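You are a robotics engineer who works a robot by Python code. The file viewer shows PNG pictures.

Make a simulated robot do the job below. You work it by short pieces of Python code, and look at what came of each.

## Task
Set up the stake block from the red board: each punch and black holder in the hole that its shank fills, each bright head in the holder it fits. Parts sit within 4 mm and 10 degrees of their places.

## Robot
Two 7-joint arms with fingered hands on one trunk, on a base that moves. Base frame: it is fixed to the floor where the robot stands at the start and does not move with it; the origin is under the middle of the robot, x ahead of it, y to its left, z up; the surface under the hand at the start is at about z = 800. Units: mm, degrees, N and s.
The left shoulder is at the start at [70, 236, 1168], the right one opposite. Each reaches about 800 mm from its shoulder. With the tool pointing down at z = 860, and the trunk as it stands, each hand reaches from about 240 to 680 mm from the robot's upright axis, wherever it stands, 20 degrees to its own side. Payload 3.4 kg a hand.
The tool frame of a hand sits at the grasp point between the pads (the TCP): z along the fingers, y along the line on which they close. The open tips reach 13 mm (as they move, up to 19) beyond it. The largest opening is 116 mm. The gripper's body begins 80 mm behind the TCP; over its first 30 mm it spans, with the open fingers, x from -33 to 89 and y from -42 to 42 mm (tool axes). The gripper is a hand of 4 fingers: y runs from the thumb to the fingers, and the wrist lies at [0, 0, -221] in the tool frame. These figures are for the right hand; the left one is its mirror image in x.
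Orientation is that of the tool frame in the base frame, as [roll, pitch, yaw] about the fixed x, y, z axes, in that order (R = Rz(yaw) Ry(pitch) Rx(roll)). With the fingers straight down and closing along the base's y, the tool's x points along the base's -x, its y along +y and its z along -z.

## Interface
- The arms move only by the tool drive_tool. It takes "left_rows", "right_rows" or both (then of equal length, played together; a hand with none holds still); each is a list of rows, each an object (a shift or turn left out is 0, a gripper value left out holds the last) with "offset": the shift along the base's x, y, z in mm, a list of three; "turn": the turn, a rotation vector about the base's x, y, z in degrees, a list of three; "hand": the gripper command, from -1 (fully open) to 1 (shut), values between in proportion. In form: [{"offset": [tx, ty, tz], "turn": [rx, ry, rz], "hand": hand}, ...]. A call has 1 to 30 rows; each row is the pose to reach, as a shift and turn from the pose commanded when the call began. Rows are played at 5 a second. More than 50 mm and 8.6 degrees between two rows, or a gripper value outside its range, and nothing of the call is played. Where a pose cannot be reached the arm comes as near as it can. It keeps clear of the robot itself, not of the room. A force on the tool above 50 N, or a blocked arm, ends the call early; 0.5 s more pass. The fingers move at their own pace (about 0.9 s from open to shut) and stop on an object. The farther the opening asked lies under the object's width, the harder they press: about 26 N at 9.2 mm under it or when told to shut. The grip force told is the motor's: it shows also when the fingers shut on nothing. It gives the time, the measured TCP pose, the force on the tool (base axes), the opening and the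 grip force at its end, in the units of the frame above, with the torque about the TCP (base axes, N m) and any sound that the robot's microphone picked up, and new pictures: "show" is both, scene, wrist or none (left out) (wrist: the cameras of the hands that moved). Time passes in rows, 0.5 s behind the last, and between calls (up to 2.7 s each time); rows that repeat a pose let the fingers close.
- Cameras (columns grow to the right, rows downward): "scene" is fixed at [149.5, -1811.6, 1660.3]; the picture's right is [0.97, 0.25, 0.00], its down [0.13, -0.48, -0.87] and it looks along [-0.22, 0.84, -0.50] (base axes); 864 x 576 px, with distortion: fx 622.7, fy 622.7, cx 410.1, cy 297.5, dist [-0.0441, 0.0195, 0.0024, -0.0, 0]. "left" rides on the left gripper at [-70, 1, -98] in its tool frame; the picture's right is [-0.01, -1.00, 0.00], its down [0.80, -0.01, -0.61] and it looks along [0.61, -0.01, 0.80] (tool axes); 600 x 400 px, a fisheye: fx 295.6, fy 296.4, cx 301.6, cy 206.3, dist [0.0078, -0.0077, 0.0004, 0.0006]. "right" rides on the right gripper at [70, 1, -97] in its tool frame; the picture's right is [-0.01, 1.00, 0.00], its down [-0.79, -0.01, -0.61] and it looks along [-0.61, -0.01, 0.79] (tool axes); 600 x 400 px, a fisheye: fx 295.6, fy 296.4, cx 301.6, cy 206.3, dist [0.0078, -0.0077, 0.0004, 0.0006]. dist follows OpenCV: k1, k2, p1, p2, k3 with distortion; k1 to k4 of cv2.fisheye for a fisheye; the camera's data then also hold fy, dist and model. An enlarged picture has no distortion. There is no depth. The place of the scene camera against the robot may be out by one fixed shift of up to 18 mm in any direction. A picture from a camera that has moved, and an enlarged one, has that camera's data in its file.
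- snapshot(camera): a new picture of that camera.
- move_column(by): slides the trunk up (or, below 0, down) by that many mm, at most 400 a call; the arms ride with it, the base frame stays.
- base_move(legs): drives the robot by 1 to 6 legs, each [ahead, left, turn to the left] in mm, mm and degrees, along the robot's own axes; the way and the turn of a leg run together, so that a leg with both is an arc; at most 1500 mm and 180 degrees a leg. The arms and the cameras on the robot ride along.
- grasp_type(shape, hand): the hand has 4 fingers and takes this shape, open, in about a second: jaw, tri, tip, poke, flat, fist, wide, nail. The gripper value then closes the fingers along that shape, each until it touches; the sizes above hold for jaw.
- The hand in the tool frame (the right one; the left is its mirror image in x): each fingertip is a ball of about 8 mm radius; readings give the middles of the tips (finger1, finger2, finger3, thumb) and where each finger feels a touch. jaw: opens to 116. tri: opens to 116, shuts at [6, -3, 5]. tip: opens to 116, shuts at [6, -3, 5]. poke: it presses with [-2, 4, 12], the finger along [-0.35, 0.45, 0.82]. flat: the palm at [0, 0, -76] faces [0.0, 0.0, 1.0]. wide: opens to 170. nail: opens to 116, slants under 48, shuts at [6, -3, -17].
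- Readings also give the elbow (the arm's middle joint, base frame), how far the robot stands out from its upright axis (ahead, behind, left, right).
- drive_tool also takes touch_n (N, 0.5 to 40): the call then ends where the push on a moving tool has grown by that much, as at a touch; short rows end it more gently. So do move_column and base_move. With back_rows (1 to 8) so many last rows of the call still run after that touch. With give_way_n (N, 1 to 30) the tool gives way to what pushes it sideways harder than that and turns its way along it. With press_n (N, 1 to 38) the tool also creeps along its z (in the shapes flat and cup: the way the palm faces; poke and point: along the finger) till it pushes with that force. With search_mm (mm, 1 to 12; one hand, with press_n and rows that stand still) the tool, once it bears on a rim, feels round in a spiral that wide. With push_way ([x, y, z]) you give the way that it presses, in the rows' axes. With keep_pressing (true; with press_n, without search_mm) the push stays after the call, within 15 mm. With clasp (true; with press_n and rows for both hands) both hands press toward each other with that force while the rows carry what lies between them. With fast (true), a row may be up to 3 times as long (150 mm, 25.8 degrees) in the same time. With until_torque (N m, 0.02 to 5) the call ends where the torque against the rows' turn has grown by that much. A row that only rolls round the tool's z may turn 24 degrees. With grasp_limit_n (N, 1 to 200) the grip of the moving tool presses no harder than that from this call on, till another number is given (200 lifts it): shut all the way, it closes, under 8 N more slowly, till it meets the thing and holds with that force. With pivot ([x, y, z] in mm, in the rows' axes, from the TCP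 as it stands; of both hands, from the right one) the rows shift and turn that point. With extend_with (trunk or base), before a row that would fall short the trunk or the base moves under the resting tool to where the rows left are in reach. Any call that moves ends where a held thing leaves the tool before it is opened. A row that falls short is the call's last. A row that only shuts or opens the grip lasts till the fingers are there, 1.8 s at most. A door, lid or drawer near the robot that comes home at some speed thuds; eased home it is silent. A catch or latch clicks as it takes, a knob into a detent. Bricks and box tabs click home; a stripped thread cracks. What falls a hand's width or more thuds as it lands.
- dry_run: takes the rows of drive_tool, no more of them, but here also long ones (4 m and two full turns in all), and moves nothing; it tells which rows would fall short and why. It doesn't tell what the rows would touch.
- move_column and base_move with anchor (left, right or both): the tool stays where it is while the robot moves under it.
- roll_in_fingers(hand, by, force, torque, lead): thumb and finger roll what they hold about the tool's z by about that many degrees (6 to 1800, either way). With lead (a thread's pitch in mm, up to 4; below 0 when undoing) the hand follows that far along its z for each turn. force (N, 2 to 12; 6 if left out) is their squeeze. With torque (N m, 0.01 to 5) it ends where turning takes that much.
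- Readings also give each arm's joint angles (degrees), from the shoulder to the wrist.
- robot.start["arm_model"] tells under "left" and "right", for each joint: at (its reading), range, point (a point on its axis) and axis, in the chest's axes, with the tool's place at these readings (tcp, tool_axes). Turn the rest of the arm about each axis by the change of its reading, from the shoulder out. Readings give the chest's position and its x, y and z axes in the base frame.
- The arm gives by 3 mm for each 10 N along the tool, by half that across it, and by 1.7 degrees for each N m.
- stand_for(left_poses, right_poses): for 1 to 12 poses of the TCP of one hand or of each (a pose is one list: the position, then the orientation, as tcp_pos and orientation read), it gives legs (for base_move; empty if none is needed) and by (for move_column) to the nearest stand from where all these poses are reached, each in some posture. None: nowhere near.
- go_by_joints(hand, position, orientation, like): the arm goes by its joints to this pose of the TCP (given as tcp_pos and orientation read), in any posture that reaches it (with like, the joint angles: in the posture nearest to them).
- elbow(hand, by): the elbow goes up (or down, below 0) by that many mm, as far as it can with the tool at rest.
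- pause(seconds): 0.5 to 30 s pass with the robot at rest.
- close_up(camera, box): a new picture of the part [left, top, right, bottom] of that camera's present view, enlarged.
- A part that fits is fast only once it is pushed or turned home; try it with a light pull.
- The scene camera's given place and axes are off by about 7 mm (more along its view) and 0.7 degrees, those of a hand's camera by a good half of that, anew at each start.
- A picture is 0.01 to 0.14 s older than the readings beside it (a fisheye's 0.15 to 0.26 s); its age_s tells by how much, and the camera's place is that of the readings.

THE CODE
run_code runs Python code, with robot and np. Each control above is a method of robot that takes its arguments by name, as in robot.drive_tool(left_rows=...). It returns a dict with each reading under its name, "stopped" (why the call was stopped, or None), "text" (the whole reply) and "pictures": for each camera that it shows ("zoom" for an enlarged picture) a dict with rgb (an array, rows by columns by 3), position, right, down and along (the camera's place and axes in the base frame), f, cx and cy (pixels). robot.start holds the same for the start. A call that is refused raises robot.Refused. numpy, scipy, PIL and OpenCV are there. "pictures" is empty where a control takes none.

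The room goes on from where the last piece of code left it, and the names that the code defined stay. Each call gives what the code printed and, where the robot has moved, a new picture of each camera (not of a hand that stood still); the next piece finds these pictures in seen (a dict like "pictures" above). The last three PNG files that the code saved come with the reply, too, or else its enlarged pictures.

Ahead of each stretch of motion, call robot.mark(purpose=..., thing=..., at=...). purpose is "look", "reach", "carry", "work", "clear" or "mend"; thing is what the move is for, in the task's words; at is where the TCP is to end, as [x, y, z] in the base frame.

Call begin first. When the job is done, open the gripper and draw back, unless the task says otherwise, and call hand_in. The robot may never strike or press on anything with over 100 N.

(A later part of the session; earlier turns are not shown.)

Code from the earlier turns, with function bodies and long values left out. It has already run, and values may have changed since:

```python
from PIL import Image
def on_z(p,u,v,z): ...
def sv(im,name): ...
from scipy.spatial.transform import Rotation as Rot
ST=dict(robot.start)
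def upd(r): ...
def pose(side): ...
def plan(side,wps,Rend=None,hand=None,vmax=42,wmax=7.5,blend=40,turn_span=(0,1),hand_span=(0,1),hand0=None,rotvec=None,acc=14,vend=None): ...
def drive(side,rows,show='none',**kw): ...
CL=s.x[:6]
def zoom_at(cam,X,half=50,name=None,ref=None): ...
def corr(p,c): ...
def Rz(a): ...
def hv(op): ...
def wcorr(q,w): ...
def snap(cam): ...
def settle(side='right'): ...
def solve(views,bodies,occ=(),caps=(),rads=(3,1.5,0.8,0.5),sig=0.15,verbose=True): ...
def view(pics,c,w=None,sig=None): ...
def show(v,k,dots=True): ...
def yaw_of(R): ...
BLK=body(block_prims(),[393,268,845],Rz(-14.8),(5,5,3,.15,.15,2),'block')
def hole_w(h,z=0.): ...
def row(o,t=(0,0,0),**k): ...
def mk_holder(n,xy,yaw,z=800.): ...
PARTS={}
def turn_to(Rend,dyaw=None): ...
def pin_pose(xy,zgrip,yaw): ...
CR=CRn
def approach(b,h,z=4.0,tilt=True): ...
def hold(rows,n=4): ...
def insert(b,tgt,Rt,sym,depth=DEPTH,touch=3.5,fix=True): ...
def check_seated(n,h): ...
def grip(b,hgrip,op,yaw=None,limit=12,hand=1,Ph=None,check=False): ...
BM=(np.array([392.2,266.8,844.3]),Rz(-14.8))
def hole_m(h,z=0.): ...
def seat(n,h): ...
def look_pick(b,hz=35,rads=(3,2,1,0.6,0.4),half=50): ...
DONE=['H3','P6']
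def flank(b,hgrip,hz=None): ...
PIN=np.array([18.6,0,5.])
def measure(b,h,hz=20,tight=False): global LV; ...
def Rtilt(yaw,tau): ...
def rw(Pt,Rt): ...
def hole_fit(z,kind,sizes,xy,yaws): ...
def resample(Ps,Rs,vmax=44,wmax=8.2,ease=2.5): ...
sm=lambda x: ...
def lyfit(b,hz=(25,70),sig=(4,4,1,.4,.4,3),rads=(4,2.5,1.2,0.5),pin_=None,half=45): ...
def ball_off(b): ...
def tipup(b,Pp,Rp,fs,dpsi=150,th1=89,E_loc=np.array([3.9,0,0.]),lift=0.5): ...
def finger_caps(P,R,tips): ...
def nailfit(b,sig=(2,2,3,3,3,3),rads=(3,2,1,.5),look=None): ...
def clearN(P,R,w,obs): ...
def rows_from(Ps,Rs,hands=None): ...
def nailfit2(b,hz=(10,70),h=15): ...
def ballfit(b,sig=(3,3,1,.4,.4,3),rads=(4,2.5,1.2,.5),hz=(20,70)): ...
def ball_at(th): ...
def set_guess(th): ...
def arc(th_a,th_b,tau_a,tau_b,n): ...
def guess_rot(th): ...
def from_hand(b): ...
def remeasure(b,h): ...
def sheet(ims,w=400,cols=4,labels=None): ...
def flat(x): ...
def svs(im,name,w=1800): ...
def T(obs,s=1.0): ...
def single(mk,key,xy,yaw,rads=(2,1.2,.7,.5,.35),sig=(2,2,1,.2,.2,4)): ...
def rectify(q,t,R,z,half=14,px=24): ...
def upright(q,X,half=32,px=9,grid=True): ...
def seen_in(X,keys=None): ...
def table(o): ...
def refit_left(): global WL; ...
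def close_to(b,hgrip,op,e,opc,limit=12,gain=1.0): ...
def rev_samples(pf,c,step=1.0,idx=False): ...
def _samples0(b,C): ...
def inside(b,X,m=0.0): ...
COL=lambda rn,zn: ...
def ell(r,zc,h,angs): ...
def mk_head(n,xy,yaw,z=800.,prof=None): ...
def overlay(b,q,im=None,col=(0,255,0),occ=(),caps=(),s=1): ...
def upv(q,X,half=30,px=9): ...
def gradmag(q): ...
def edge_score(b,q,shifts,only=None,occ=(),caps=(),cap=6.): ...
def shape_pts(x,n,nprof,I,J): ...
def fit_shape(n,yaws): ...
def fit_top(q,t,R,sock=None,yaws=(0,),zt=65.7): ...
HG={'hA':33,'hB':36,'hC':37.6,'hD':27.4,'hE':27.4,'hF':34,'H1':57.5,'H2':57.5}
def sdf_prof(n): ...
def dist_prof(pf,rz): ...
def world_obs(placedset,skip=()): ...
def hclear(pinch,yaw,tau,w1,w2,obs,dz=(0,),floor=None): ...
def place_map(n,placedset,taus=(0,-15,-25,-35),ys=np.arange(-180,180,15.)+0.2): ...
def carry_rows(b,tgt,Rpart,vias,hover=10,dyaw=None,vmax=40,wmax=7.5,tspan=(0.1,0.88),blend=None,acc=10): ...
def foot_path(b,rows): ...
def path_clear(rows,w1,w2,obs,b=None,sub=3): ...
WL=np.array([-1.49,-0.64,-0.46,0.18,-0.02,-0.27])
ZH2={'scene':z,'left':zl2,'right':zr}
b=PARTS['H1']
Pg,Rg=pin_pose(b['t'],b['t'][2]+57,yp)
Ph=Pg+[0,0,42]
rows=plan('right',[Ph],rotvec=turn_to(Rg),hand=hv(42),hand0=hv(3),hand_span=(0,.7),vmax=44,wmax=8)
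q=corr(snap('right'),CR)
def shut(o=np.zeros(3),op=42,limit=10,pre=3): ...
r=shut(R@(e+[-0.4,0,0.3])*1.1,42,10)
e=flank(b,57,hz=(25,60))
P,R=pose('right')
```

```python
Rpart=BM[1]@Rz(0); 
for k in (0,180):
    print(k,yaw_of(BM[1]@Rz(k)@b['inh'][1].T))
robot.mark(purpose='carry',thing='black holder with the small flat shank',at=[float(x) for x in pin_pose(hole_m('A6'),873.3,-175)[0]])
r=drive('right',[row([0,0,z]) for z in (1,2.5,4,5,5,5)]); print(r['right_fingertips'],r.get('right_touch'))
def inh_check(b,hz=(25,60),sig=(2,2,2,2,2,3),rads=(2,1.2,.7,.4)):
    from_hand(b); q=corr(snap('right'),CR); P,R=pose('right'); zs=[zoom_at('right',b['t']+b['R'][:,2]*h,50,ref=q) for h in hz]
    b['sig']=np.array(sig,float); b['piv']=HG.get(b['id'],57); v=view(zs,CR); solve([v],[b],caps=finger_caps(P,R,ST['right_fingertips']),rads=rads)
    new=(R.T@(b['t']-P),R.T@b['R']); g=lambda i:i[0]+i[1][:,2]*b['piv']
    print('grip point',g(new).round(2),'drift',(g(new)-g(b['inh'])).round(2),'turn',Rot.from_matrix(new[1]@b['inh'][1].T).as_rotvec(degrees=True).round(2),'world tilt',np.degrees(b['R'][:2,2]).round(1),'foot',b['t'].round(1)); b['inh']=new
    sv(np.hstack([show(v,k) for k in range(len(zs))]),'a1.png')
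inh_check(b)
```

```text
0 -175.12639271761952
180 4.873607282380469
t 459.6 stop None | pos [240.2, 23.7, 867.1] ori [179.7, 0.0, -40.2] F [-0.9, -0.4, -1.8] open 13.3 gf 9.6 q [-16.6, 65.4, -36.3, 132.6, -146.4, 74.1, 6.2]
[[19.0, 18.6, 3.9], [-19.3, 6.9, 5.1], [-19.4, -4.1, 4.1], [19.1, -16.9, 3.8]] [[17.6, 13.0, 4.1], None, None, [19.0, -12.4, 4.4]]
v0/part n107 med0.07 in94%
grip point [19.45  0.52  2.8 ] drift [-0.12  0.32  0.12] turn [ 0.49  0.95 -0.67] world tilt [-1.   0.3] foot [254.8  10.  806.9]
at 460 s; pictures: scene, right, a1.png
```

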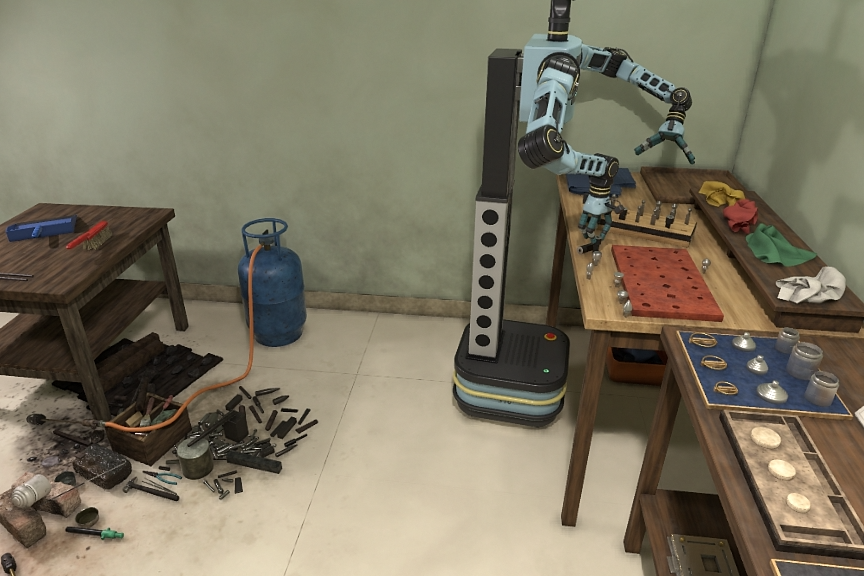

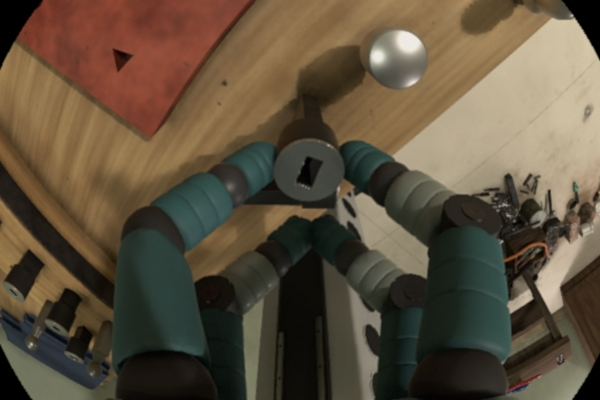

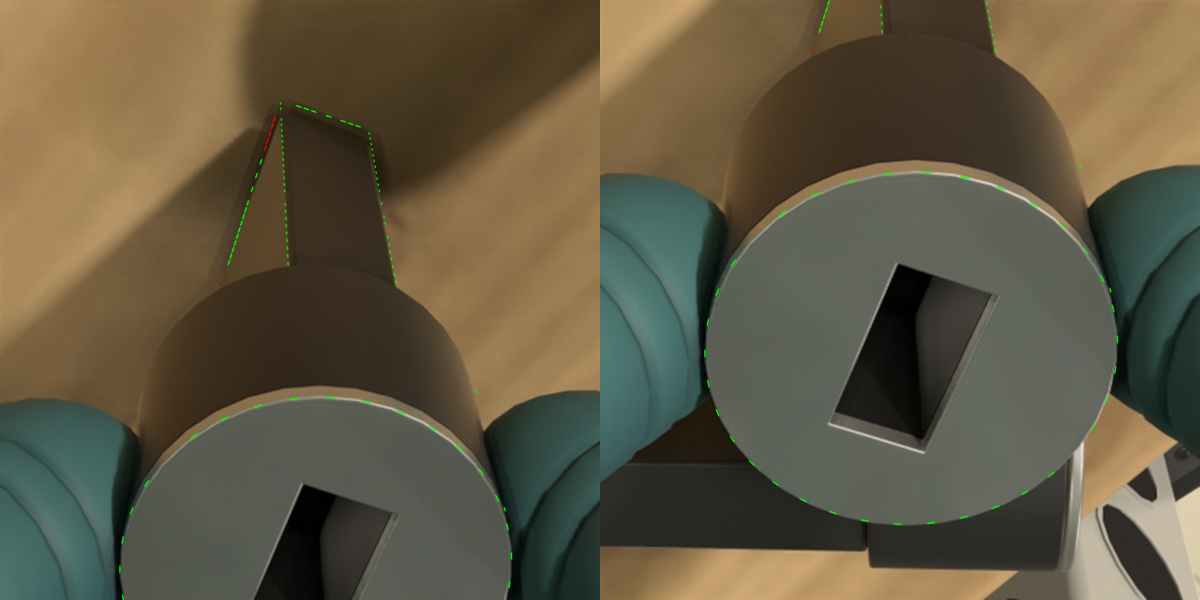

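```python
t_=hole_m('A6')
rows=carry_rows(b,t_,BM[1]@Rz(0),[b['t']+[4,0,28],[330,25,842],[480,90,855],[t_[0],t_[1]-10,872]],vmax=24,wmax=6,acc=6,tspan=(0.08,0.8),blend=[20,50,70,20])
print(len(rows),foot_path(b,rows).round(0).tolist()); print(path_clear(rows,19,6.5,world_obs([],skip=['H1','H2']),b))
d_=robot.dry_run(right_rows=rows[:30])['text']; print(d_[:100])
```

```text
35 [[255.0, 10.0, 809.0], [256.0, 10.0, 815.0], [258.0, 10.0, 823.0], [265.0, 11.0, 832.0], [276.0, 14.0, 836.0], [287.0, 16.0, 838.0], [299.0, 19.0, 839.0], [311.0, 21.0, 840.0], [322.0, 25.0, 841.0], [334.0, 28.0, 842.0], [345.0, 32.0, 843.0], [356.0, 37.0, 844.0], [367.0, 41.0, 845.0], [378.0, 46.0, 846.0], [389.0, 51.0, 847.0], [400.0, 56.0, 848.0], [411.0, 60.0, 849.0], [422.0, 65.0, 850.0], [433.0, 71.0, 851.0], [444.0, 76.0, 852.0], [454.0, 83.0, 853.0], [464.0, 90.0, 855.0], [473.0, 98.0, 856.0], [481.0, 106.0, 858.0], [489.0, 115.0, 859.0], [496.0, 125.0, 861.0], [502.0, 135.0, 863.0], [508.0, 145.0, 865.0], [513.0, 156.0, 866.0], [518.0, 167.0, 868.0], [524.0, 178.0, 869.0], [527.0, 188.0, 866.0], [529.0, 194.0, 861.0], [529.0, 197.0, 856.0], [529.0, 198.0, 854.0]]
[[26 28 32 39 46 51 56 63 71 80 89 99 99 99 99 99 99 99 92 84 78 73 70 69 64 58 52 47 45 44 44 43 39 34 32]
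 [26 26 26 26 29 35 43 52 62 73 84 95 99 99 99 99 99 99 99 99 99 98 89 80 72 64 55 46 39 34 31 28 26 25 25]]
every row is in reach
right fingertips at the last pose, as now bent (base frame): [[518.0, 185.0, 9
at 460 s; pictures: scene
```

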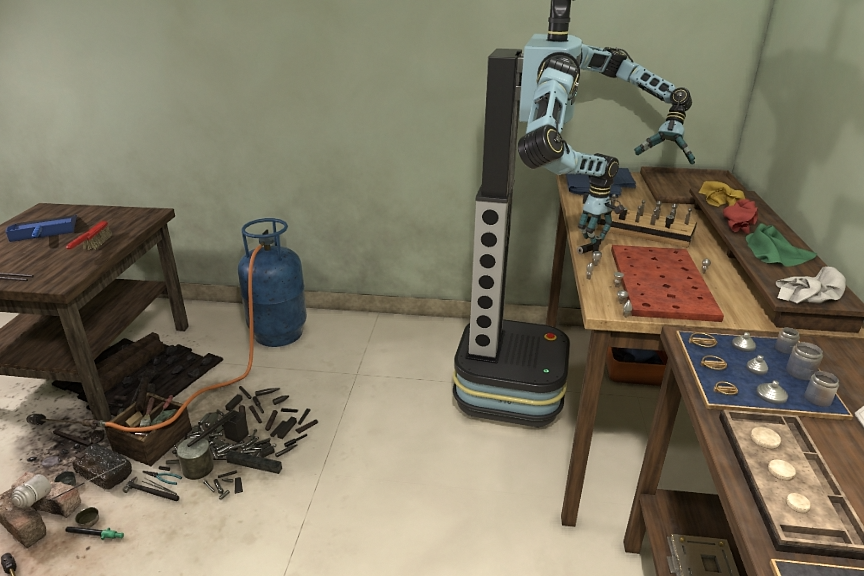

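```python
rows=carry_rows(b,t_,BM[1]@Rz(0),[b['t']+[4,0,28],[330,25,842],[480,90,855],[t_[0],t_[1]-10,872]],vmax=24,wmax=6.7,acc=6,tspan=(0.06,0.88),blend=[20,50,70,20])
print(len(rows),path_clear(rows,19,6.5,world_obs([],skip=['H1','H2']),b).min(1))
d_=robot.dry_run(right_rows=rows[:30])['text']
assert 'every row is in reach' in d_ and len(rows)<=30
r=drive('right',hold(rows)); print(r['right_fingertips'],r.get('right_touch'),r['right_elbow'])
if not r['stopped']:
    b['zc']=65; e=measure(b,'A6')
```

```text
29 [26 25]
t 467.3 stop None | pos [548.9, 200.8, 915.9] ori [179.4, 0.9, -175.8] F [-0.3, -0.2, -2.1] open 13.2 gf 9.7 q [46.2, 7.4, -50.0, 62.3, -142.4, 90.7, 123.6]
[[19.0, 18.6, 3.9], [-19.3, 6.9, 5.1], [-19.4, -4.1, 4.1], [19.1, -16.9, 3.8]] [[18.2, 12.8, 4.1], None, None, [18.7, -11.8, 3.5]] [290.2, 25.2, 1154.7]
scores [215, 102, 168, 164, 209, 171, 165, 151, 191, 184, 216, 184, 188, 211, 67, 88]
v0/block n56 med0.05 in100% | v0/part n102 med0.03 in100% | v1/block n119 med0.07 in99% | v1/part n142 med0.04 in100%
foot-hole (block axes) [1.16 0.75 9.21] tilt [-0.52 -0.  ] yaw -1.6 sd [0.05 0.03 0.08 0.05 0.04 0.17] | block [391.23 266.72 844.25] -14.66
in hand [18.97 -0.11 61.8 ] lean [-0.18  0.53]
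at 467 s; pictures: scene, right, a1.png
```

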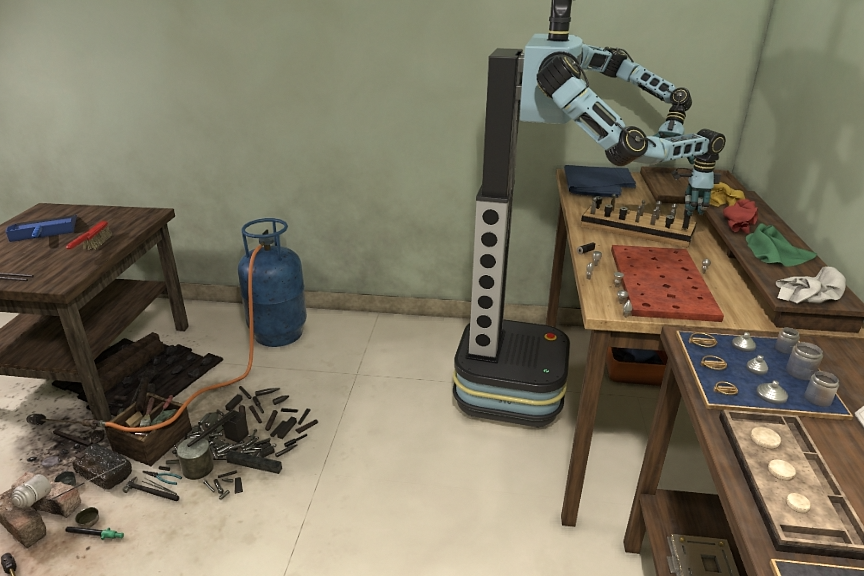

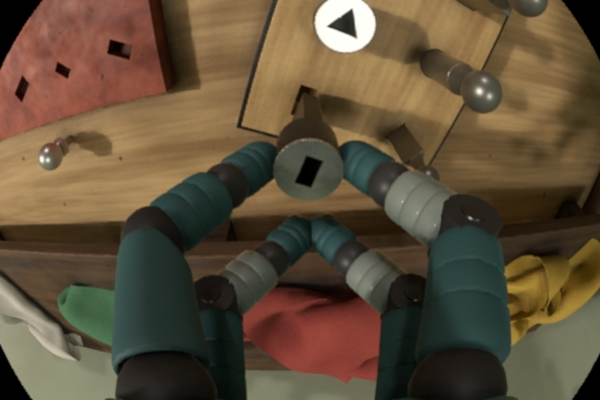

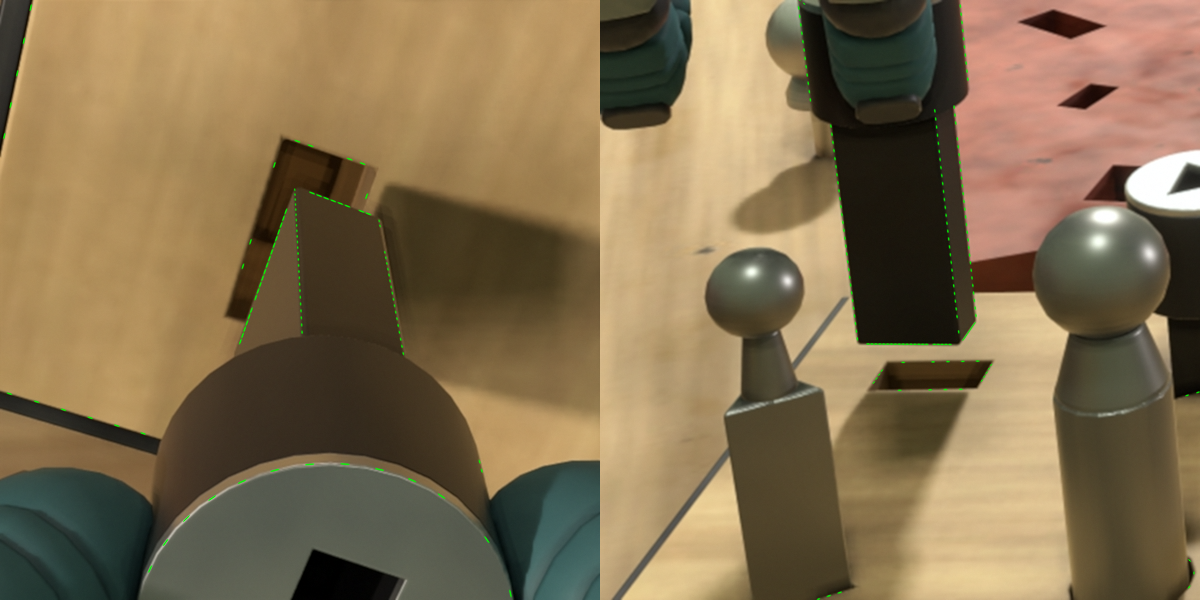

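```python
r=approach(b,'A6',4.0)
e=measure(b,'A6')
```

```text
move [-0.8  -0.05 -5.38] [0.12 0.51 1.6 ]
t 468.6 stop None | pos [547.7, 202.3, 909.6] ori [179.5, 0.2, -174.3] F [0.0, 0.9, -1.4] open 13.2 gf 10.0 q [46.4, 7.0, -50.4, 60.8, -142.1, 90.1, 121.8]
scores [222, 224, 149, 162, 193, 218, 171, 170, 202, 220, 222, 216, 184, 222, 175, 218]
v0/block n55 med0.02 in100% | v0/part n101 med0.04 in100% | v1/block n121 med0.05 in100% | v1/part n143 med0.04 in98%
foot-hole (block axes) [-0.25 -0.44  4.25] tilt [-0.1   0.35] yaw -0.04 sd [0.04 0.03 0.08 0.05 0.04 0.17] | block [392.64 266.35 844.12] -14.82
in hand [19.05 -0.07 61.77] lean [-0.21  0.46]
at 469 s; pictures: scene, right, a1.png
```

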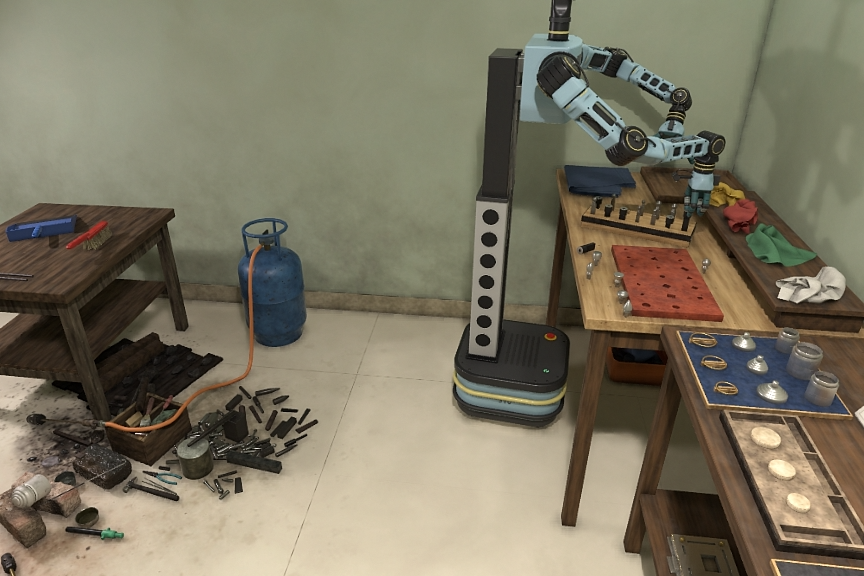

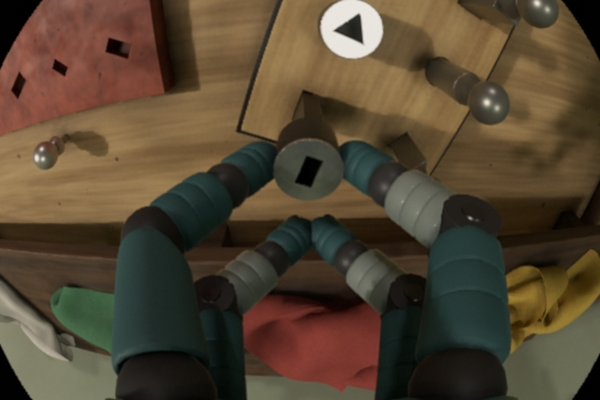

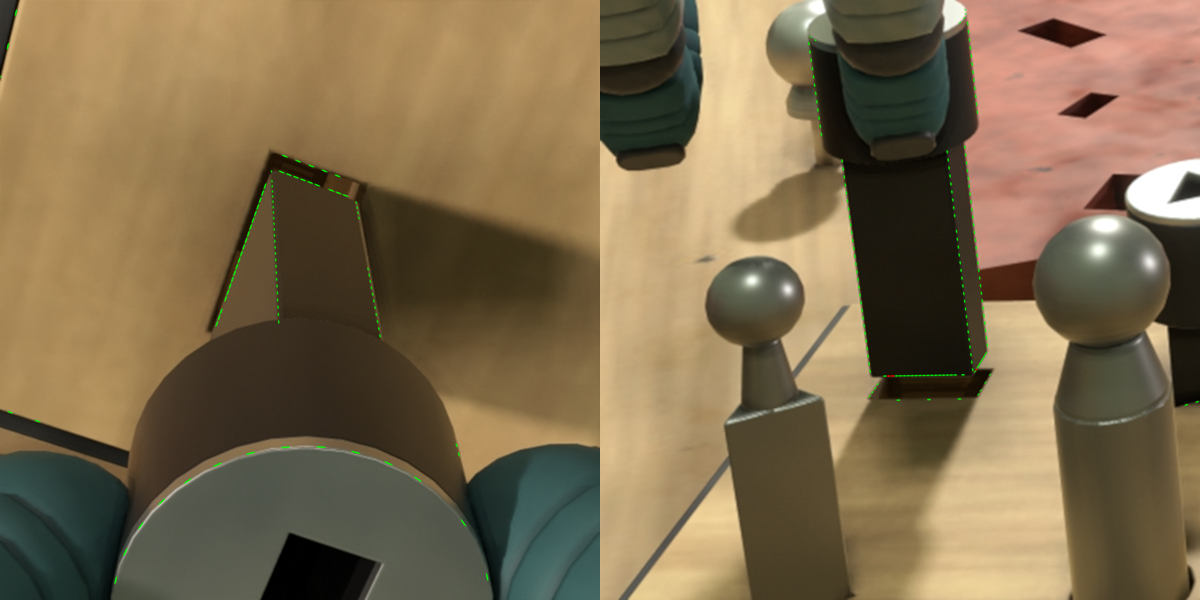

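```python
r=insert(b,hole_w('A6'),BLK['R'],180,touch=3.0)
z1=zoom_at('right',hole_w('A6',20),60,ref=corr(settle(),CR)); ql=wcorr(corr(snap('left'),CL),WL); z2=zoom_at('left',hole_w('A6',25),45,ref=ql)
sv(np.hstack([z1['rgb'],z2['rgb'][::-1,::-1]]),'a1.png')
```

```text
t 472.3 stop stopped in row 16 (right hand): the force on the tool changed by as much as was asked; the commanded pose now lies on the row's line, as far along as the tool got | pos [548.1, 200.1, 878.4] ori [179.5, 0.1, -174.3] F [0.7, 1.4, 0.5] open 13.3 gf 9.9 q [45.8, 5.1, -51.6, 54.3, -142.7, 84.7, 120.0]
rows 16 foot depth -27.7 touch [[18.0, 12.1, 3.7], None, None, [17.9, -11.9, 4.0]]
at 472 s; pictures: scene, right, a1.png
```

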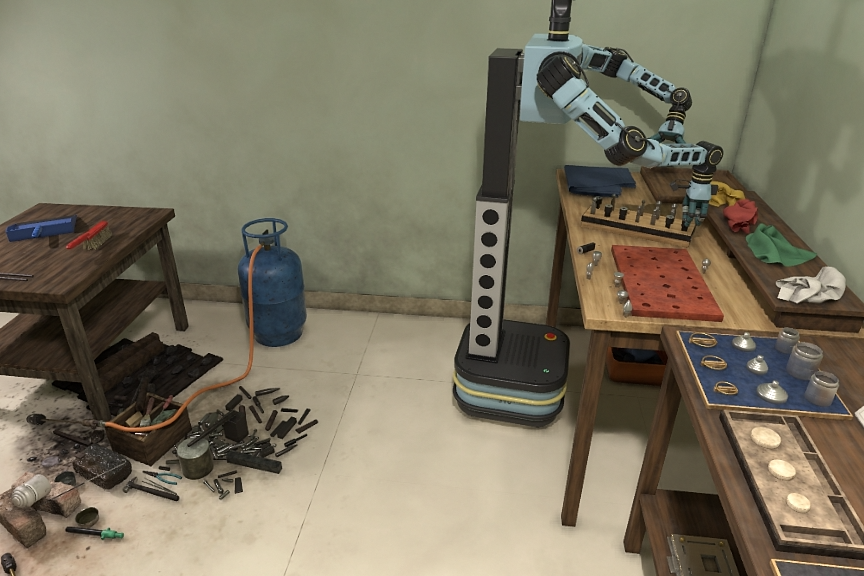

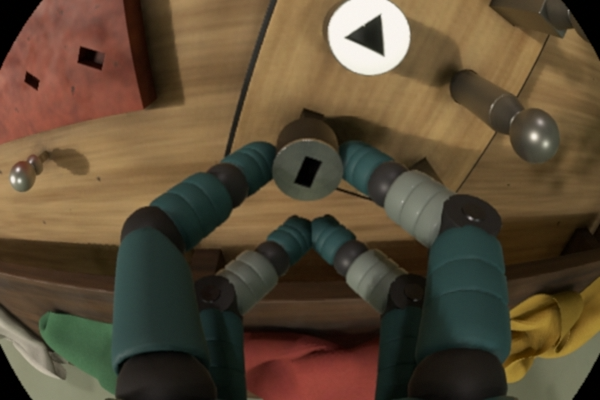

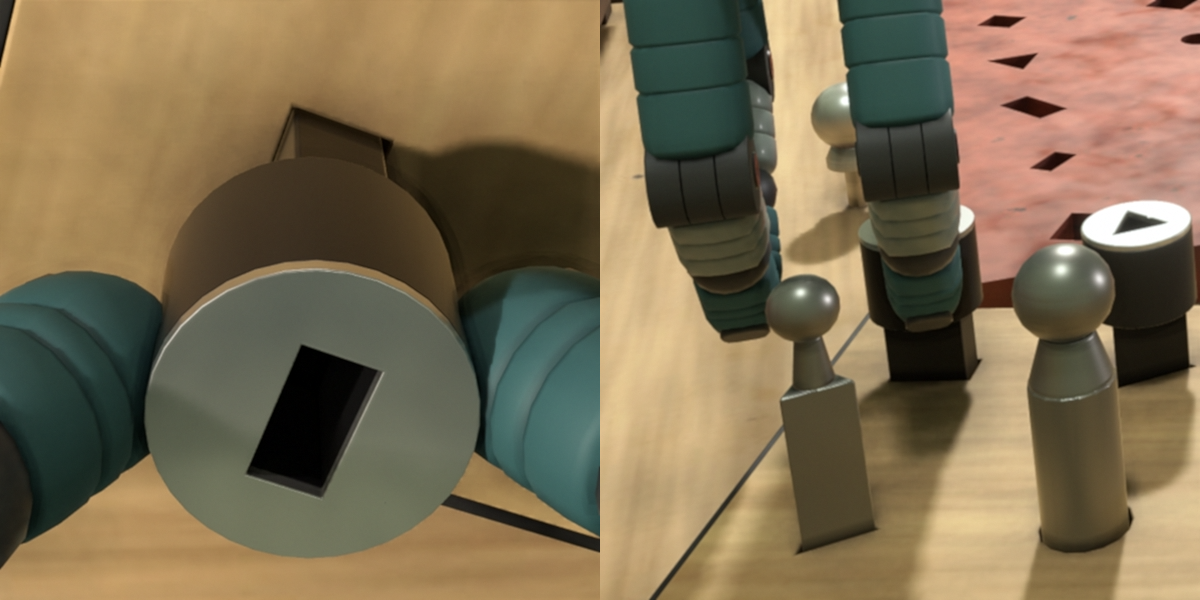

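```python
seat('H1','A6'); DONE.append('H1')
qr=corr(ZH2['right'],CR); q2=corr(ZH2['r2'],CR); qL=wcorr(corr(ZH2['left'],CL),WL)
print('foot top edge',on_z(qr,np.array([273,353.]),np.array([128,131.]),822.0))
print('shank top near collar',on_z(q2,np.array([366,366.]),np.array([338,390.]),823.5))
print('table edge',on_z(q2,np.array([252,595.]),np.array([597,297.]),800.3))
b=PARTS['H2']; az=-130.
a=np.array([np.cos(np.radians(az)),np.sin(np.radians(az)),0.035]); a/=np.linalg.norm(a); x=np.array([0,0,1.])-a*a[2]; x/=np.linalg.norm(x); Rl=np.stack([x,np.cross(a,x),a],1)
F=on_z(qr,np.array([273,353.]),np.array([128,131.]),822.0).mean(0)-x*10.85
b['t'],b['R']=F,Rl; b['zmin']=None; b['sig']=np.array([3,3,.7,.4,.4,3]); b['piv']=30; b['name']='part'
vs=[view([ZH2['r2']],CR),view([ZH2['right']],CR,sig=(1.5,1.5,1.5,.1,.1,.1)),view([ZH2['left']],CL,WL,(2,2,2,.3,.3,.3))]
occ=[mk_holder('H1',(252.7,10),120.4,800.8)]
solve(vs,[b],occ=occ,rads=(3,2,1,.6,.4)); print(b['t'],b['R'],np.degrees(np.arctan2(b['R'][1,2],b['R'][0,2])),[v['w'].round(2) for v in vs])
svs(np.hstack([show(v,0) for v in vs]),'b1.png')
```

```text
foot top edge [[245.23  68.65 822.  ]
 [237.46  75.42 822.  ]]
shank top near collar [[223.51  38.04 823.5 ]
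 [215.84  44.76 823.5 ]]
table edge [[180.92 109.36 800.3 ]
 [192.09   9.06 800.3 ]]
v0/part n77 med0.03 in97% | v1/part n23 med0.03 in100% | v2/part n127 med0.10 in96%
[243.49  69.43 810.89] [[ 0.02 -0.75 -0.66]
 [ 0.02  0.66 -0.75]
 [ 1.    0.    0.03]] -131.04033398673513 [array([0., 0., 0., 0., 0., 0.]), array([ 2.38, -2.06, -0.93, -0.02, -0.02,  0.  ]), array([-0.35, -0.23, -1.21, -0.13, -0.43, -0.55])]
at 472 s; pictures: b1.png
```

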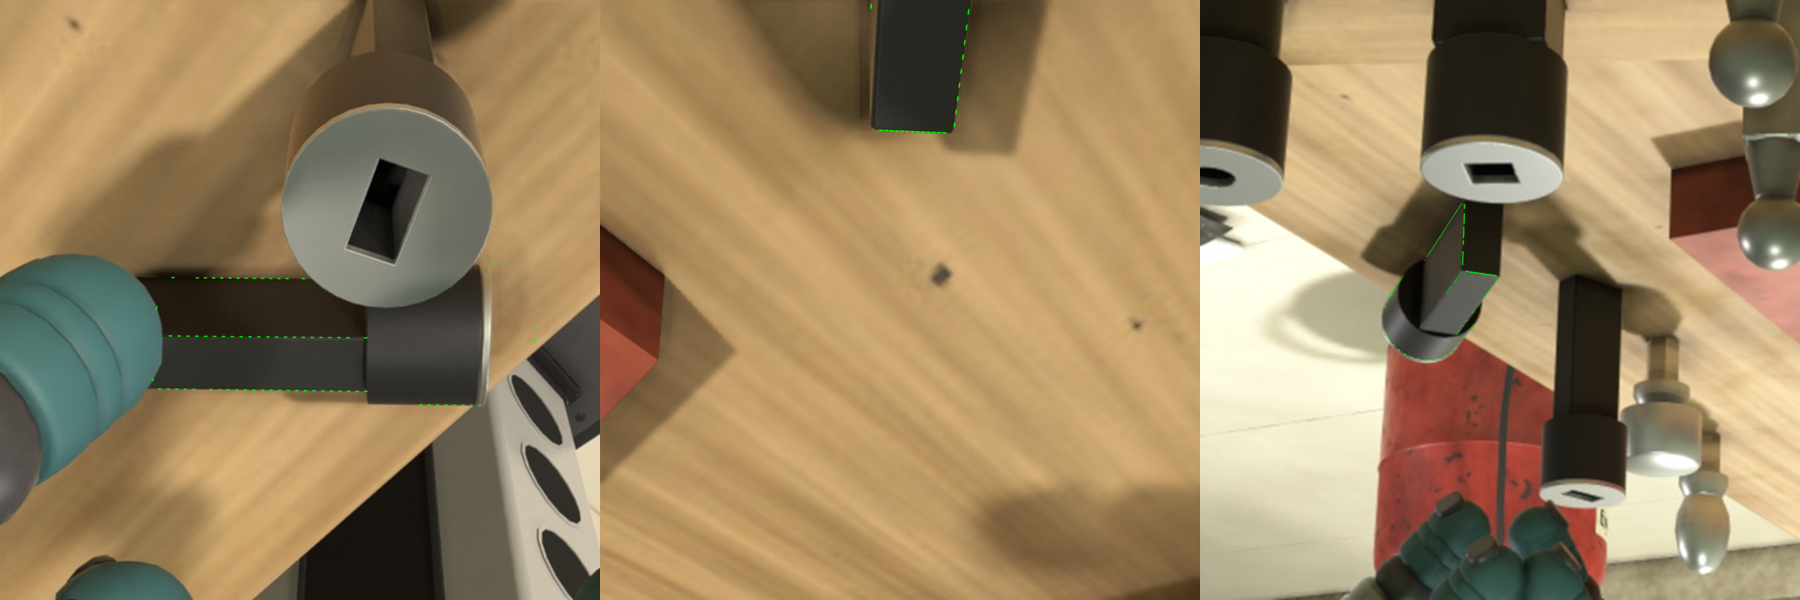

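```python
ql=wcorr(corr(snap('left'),CL),WL); zl3=zoom_at('left',[240,40,820],40,ref=ql)
q=snap('scene'); zs3=zoom_at('scene',[250,20,830],32,ref=q)
sv(np.hstack([ZH2['left']['rgb'][::-1,::-1],zl3['rgb'][::-1,::-1]]),'l.png'); sv(np.hstack([ZH2['scene']['rgb'],zs3['rgb']]),'s.png')
print(ZH2['left']['position'],zl3['position'],ZH2['right']['position'],ZH2['r2']['position'],ZH2['right'].get('age_s'))
sv(np.array(Image.fromarray(seen['right']['rgb']).resize((1200,800))),'r.png') if False else None
```

```text
[ 492.   564.7 1039.3] [ 495.2  564.5 1037.2] [196.3   8.  953.1] [ 293.3  -25.4 1001. ] 0.239
at 472 s; pictures: l.png, s.png
```

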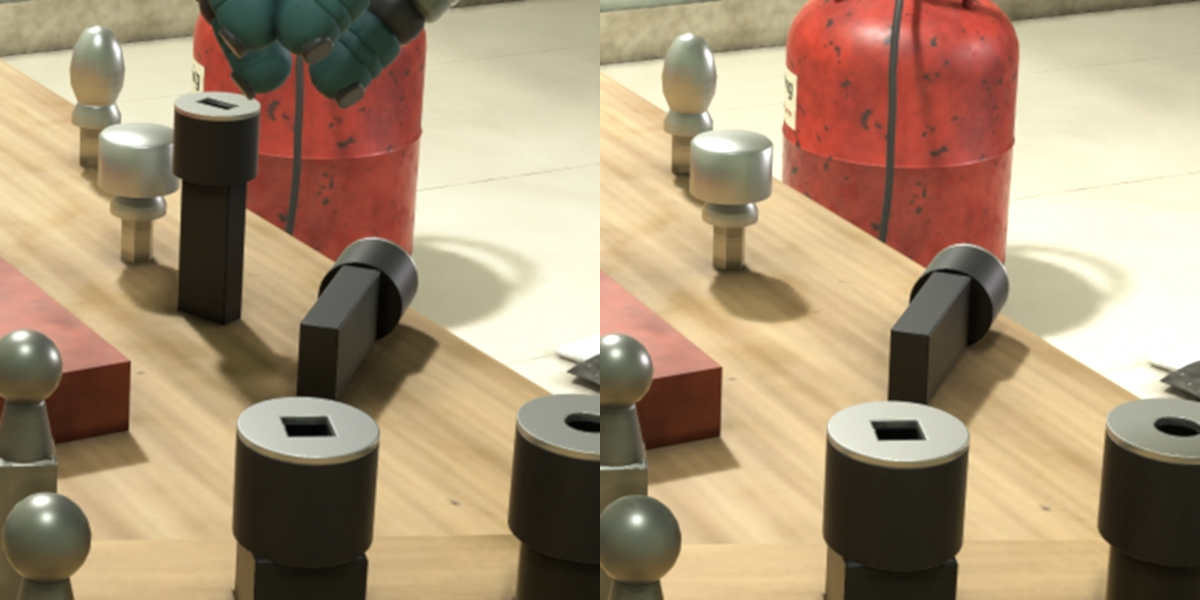

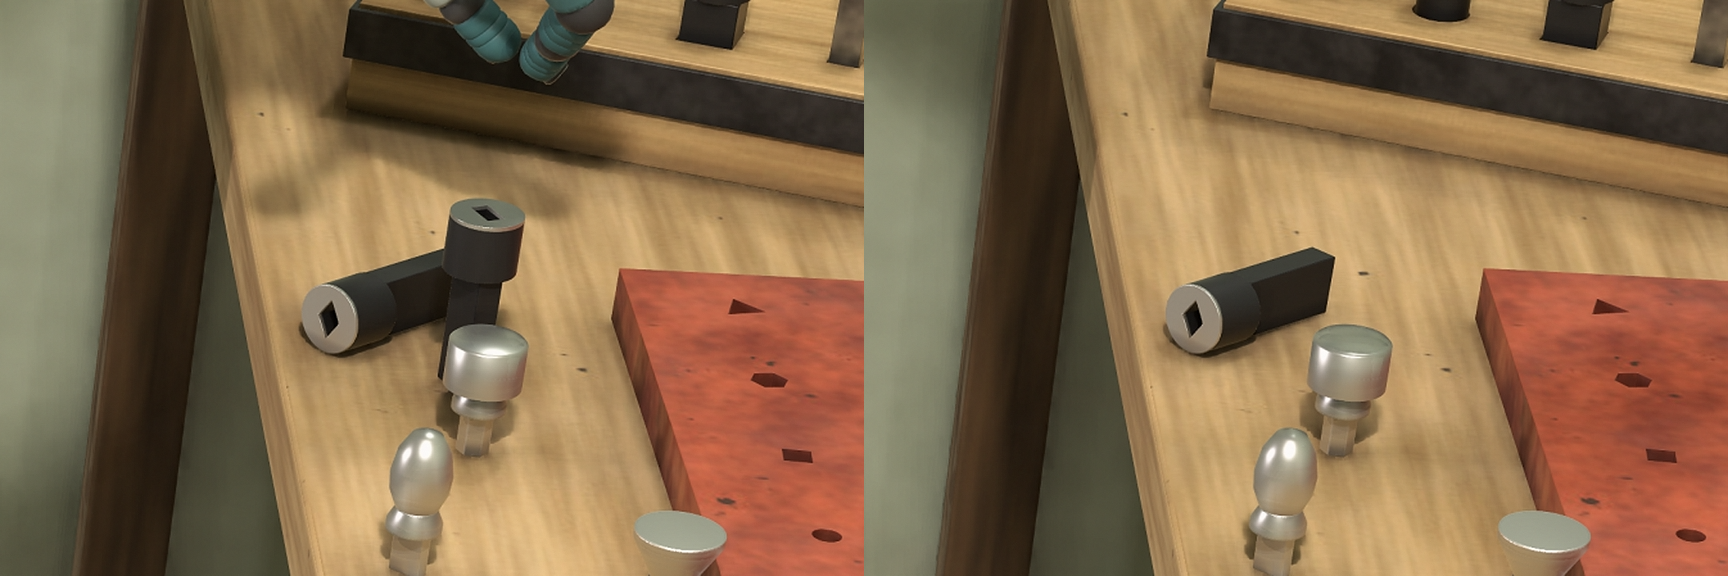

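```python
b['t']=b['t']+np.array([0.66,0.75,0])*8.2
vs=[view([ZH2['r2']],CR),view([zl3],CL,WL,(2,2,2,.3,.3,.3))]
solve(vs,[b],occ=occ,rads=(2,1,.6,.4)); print(b['t'],np.degrees(np.arctan2(b['R'][1,2],b['R'][0,2])),[v['w'].round(2) for v in vs]); svs(np.hstack([show(v,0) for v in vs]),'b1.png')
obs=world_obs([],skip=['H2']); ys=np.arange(-145,171,5.)
for dep in (10,14,18,28):
    X=hole_m('B2',-dep+58); dz=np.arange(0,33,4.)
    c=[(hclear(X,y,0,18.5,6,obs,dz=dz),hclear(X,y,0,22.5,22.5,obs,dz=dz)) for y in ys]
    print(dep,[(int(y),round(float(a_),1),round(float(c_),1)) for y,(a_,c_) in zip(ys,c) if min(a_,c_)>-0.5])
```

```text
v0/part n89 med0.04 in99% | v1/part n130 med0.12 in90%
[249.41  75.77 811.26] -130.99640067296377 [array([0., 0., 0., 0., 0., 0.]), array([ 2.22, -1.63, -2.19,  0.05, -0.14, -0.64])]
10 [(-140, 11.0, 2.9), (-135, 13.9, 6.6), (-130, 12.7, 10.1), (-125, 11.2, 9.3), (-120, 10.0, 7.8), (-115, 9.1, 6.7), (-110, 8.5, 6.0), (-105, 8.3, 5.8), (-100, 8.6, 6.1), (-95, 9.3, 6.9), (-90, 10.3, 8.1), (-85, 11.6, 9.6), (-80, 13.2, 8.3), (-75, 11.7, 4.6), (-70, 8.7, 1.1), (40, 8.4, 0.8), (45, 11.5, 3.7), (50, 10.1, 4.1), (55, 8.6, 5.0), (60, 7.7, 6.7), (65, 7.3, 7.0), (70, 7.4, 6.1), (75, 8.1, 5.8), (80, 7.5, 6.0), (85, 7.3, 6.6), (90, 7.6, 6.8), (95, 8.5, 5.1), (100, 9.9, 4.1), (105, 11.7, 3.7), (110, 11.2, 3.1), (115, 8.4, -0.4)]
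14 [(-140, 8.4, 1.0), (-135, 11.3, 4.8), (-130, 11.2, 8.5), (-125, 9.4, 7.6), (-120, 8.0, 5.9), (-115, 6.9, 4.7), (-110, 6.3, 3.9), (-105, 6.1, 3.7), (-100, 6.4, 4.1), (-95, 7.1, 4.9), (-90, 8.3, 6.3), (-85, 9.8, 8.0), (-80, 11.6, 6.7), (-75, 9.1, 2.9), (45, 8.9, 0.4), (50, 7.7, 0.9), (55, 6.5, 2.1), (60, 5.4, 4.2), (65, 4.9, 5.0), (70, 5.1, 4.1), (75, 5.9, 3.7), (80, 5.1, 3.9), (85, 4.9, 4.6), (90, 5.3, 4.3), (95, 6.3, 2.3), (100, 7.6, 1.0), (105, 9.2, 0.4), (110, 8.6, 0.6)]
18 [(-135, 8.9, 3.0), (-130, 9.7, 7.0), (-125, 7.7, 6.0), (-120, 6.1, 4.1), (-115, 4.9, 2.7), (-110, 4.1, 1.8), (-105, 3.8, 1.6), (-100, 4.2, 2.0), (-95, 5.1, 2.9), (-90, 6.4, 4.5), (-85, 8.1, 6.4), (-80, 10.1, 5.2), (-75, 6.7, 1.4), (55, 4.4, 0.2), (60, 3.9, 2.6), (65, 3.4, 3.0), (70, 3.6, 2.0), (75, 3.8, 1.6), (80, 3.7, 1.8), (85, 3.4, 2.6), (90, 3.8, 2.8), (95, 4.4, 0.4)]
28 [(-130, 5.2, 3.5), (-125, 3.8, 2.6), (-120, 1.5, 0.1), (-90, 1.9, 0.5), (-85, 4.2, 3.1), (-80, 3.0, 1.8), (55, 0.5, -0.2), (60, 1.1, 0.7), (90, 1.2, -0.1), (95, 0.5, -0.0)]
at 472 s; pictures: b1.png
```

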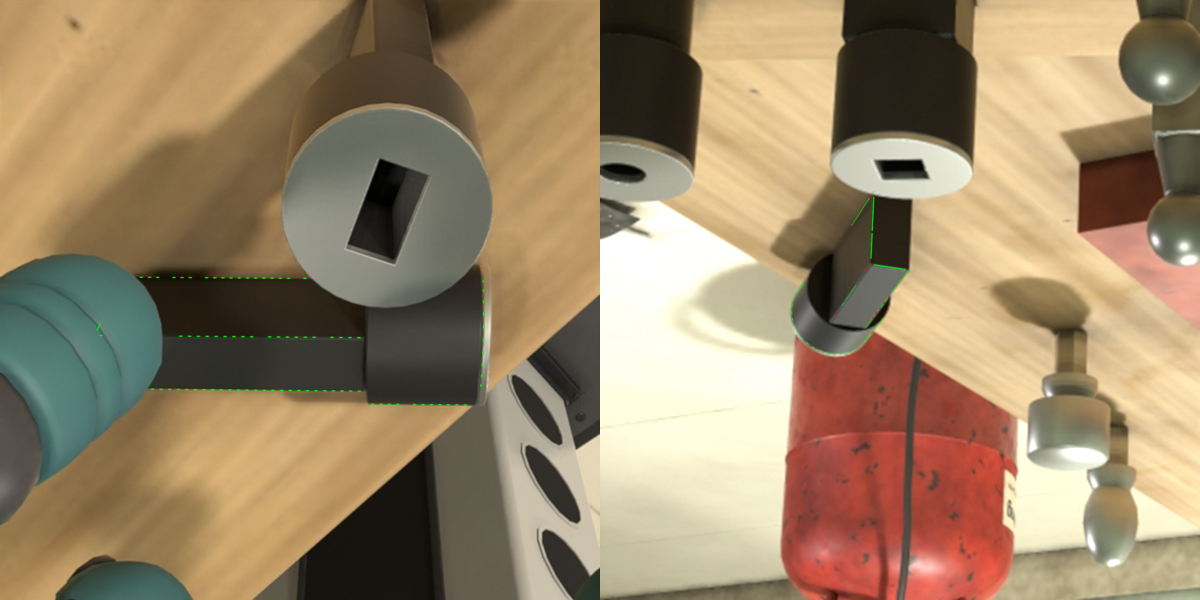

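```python
YW=-131.; hg=31.; Xp=b['t']+b['R'][:,2]*hg+[0,0,1.0]; Rg=Rtilt(YW,-50); Pg=Xp-Rg@PIN; Ph=Pg+[0,0,38]; print(Xp,Pg)
settle(); P,R=pose('right')
rows=plan('right',[P+[0,0,62],[400,110,945],Ph+[25,10,40],Ph],rotvec=turn_to(Rg),hand=hv(28),hand0=hv(34),hand_span=(.3,.7),blend=[30,80,30],turn_span=(0.12,0.92),vmax=40,wmax=6)
obsall=world_obs([],skip=['H2'])
print(len(rows),path_clear(rows,25,25,obsall)[0])
print(robot.dry_run(right_rows=rows)['text'][:200])
Ps=[Ph,Pg];Rs=[Rg,Rg]
for tau,dx in ((-30,(2,12)),(-10,(9,18)),(10,(20,21)),(35,(31,20))):
    r_=Rtilt(YW,tau); Ps.append(Xp+np.r_[np.array([.66,.75])*dx[0],dx[1]]-r_@PIN); Rs.append(r_)
print(robot.dry_run(right_rows=rows_from(Ps,Rs))['text'][:400])
print([round(hclear(p+r_@PIN,YW,tau,13,7,obsall),1) for p,r_,tau in zip(Ps,Rs,(-50,-50,-30,-10,10,35))])
```

```text
[229.08  52.38 813.11] [234.41  58.51 830.57]
16 [ 4  5 21 41 44 50 60 69 83 99 99 89 76 53 38 32]
every row is in reach
right fingertips at the last pose, as now bent (base frame): [[215.0, 64.0, 852.0], [240.0, 75.0, 880.0], [248.0, 68.0, 881.0], [241.0, 41.0, 851.0]]
every row is in reach
right fingertips at the last pose, as now bent (base frame): [[236.0, 88.0, 834.0], [265.0, 104.0, 812.0], [273.0, 97.0, 812.0], [263.0, 65.0, 834.0]]
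[np.float64(34.1), np.float64(18.6), np.float64(30.1), np.float64(48.4), np.float64(69.0), np.float64(85.9)]
at 472 s; pictures: scene
```

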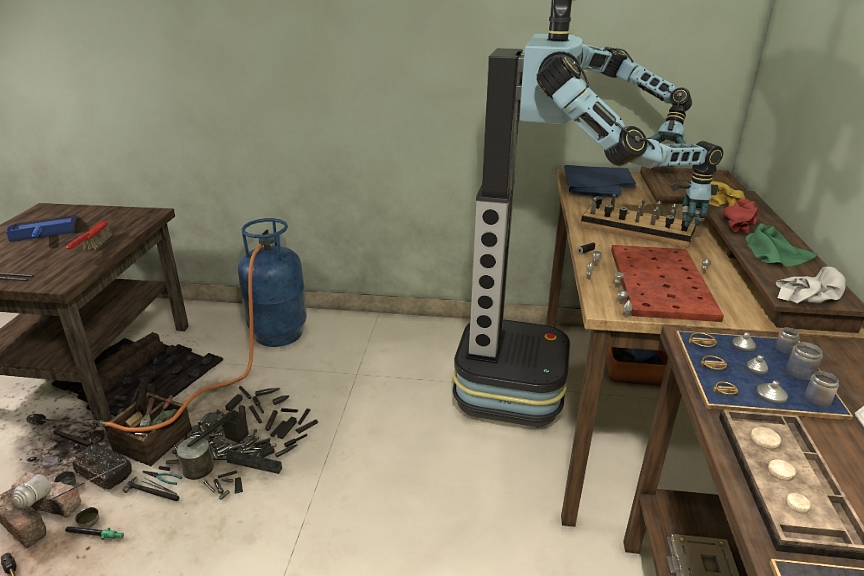

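```python
robot.mark(purpose='clear',thing='black holder with the small flat shank',at=[float(P[0]),float(P[1]),float(P[2]+62)])
r=upd(robot.drive_tool(right_rows=[row([0,0,0],hand=hv(34))]))
robot.mark(purpose='mend',thing='fallen black holder',at=[float(x) for x in Pg])
r=drive('right',hold(rows)); print(r['right_elbow'],r['right_fingertips'])
def lie_fit(b,hz=(15,50),sig=(3,3,1,.4,.4,3),rads=(3,2,1,.6,.4),half=60):
    q=corr(settle(),CR); P,R=pose('right'); zs=[zoom_at('right',b['t']+b['R'][:,2]*k,half,ref=q) for k in hz]
    b['sig']=np.array(sig,float); b['piv']=31; v=view(zs,CR); solve([v],[b],caps=finger_caps(P,R,ST['right_fingertips']),rads=rads)
    sv(np.hstack([show(v,k) for k in range(len(zs))]),'a1.png'); X=P+R@PIN
    print('foot',b['t'].round(1),'az',round(np.degrees(np.arctan2(b['R'][1,2],b['R'][0,2])),1),'el',round(np.degrees(np.arcsin(b['R'][2,2])),1),'pinch in part (up,side,along)',(b['R'].T@(X-b['t'])).round(1),b['sd'])
lie_fit(b)
sv(check_seated('H1','A6'),'a2.png')
```

```text
t 478.4 stop None | pos [232.8, 59.1, 870.2] ori [179.1, 50.0, -131.6] F [0.5, 0.1, 0.5] open 26.9 gf 0.0 q [-62.0, 66.1, -11.0, 120.1, -157.3, -6.5, 89.6]
[-5.2, -208.9, 1249.3] [[18.8, 21.3, 5.3], [-19.7, 21.8, 3.7], [-19.4, -21.7, 5.1], [19.2, -22.1, 5.2]]
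v0/part n112 med0.09 in100%
foot [247.7  76.  811.2] az -130.9 el 2.0 pinch in part (up,side,along) [39.4 -0.4 32.7] [0.11 0.13 0.08 0.19 0.21 0.07]
v0/set n83 med0.04 in100%
H1 in A6 foot [  0.01  -0.09 -27.3 ] tilt [-0.13  0.19] block moved [1.39 1.26 0.34]
at 478 s; pictures: scene, right, a1.png, a2.png
```

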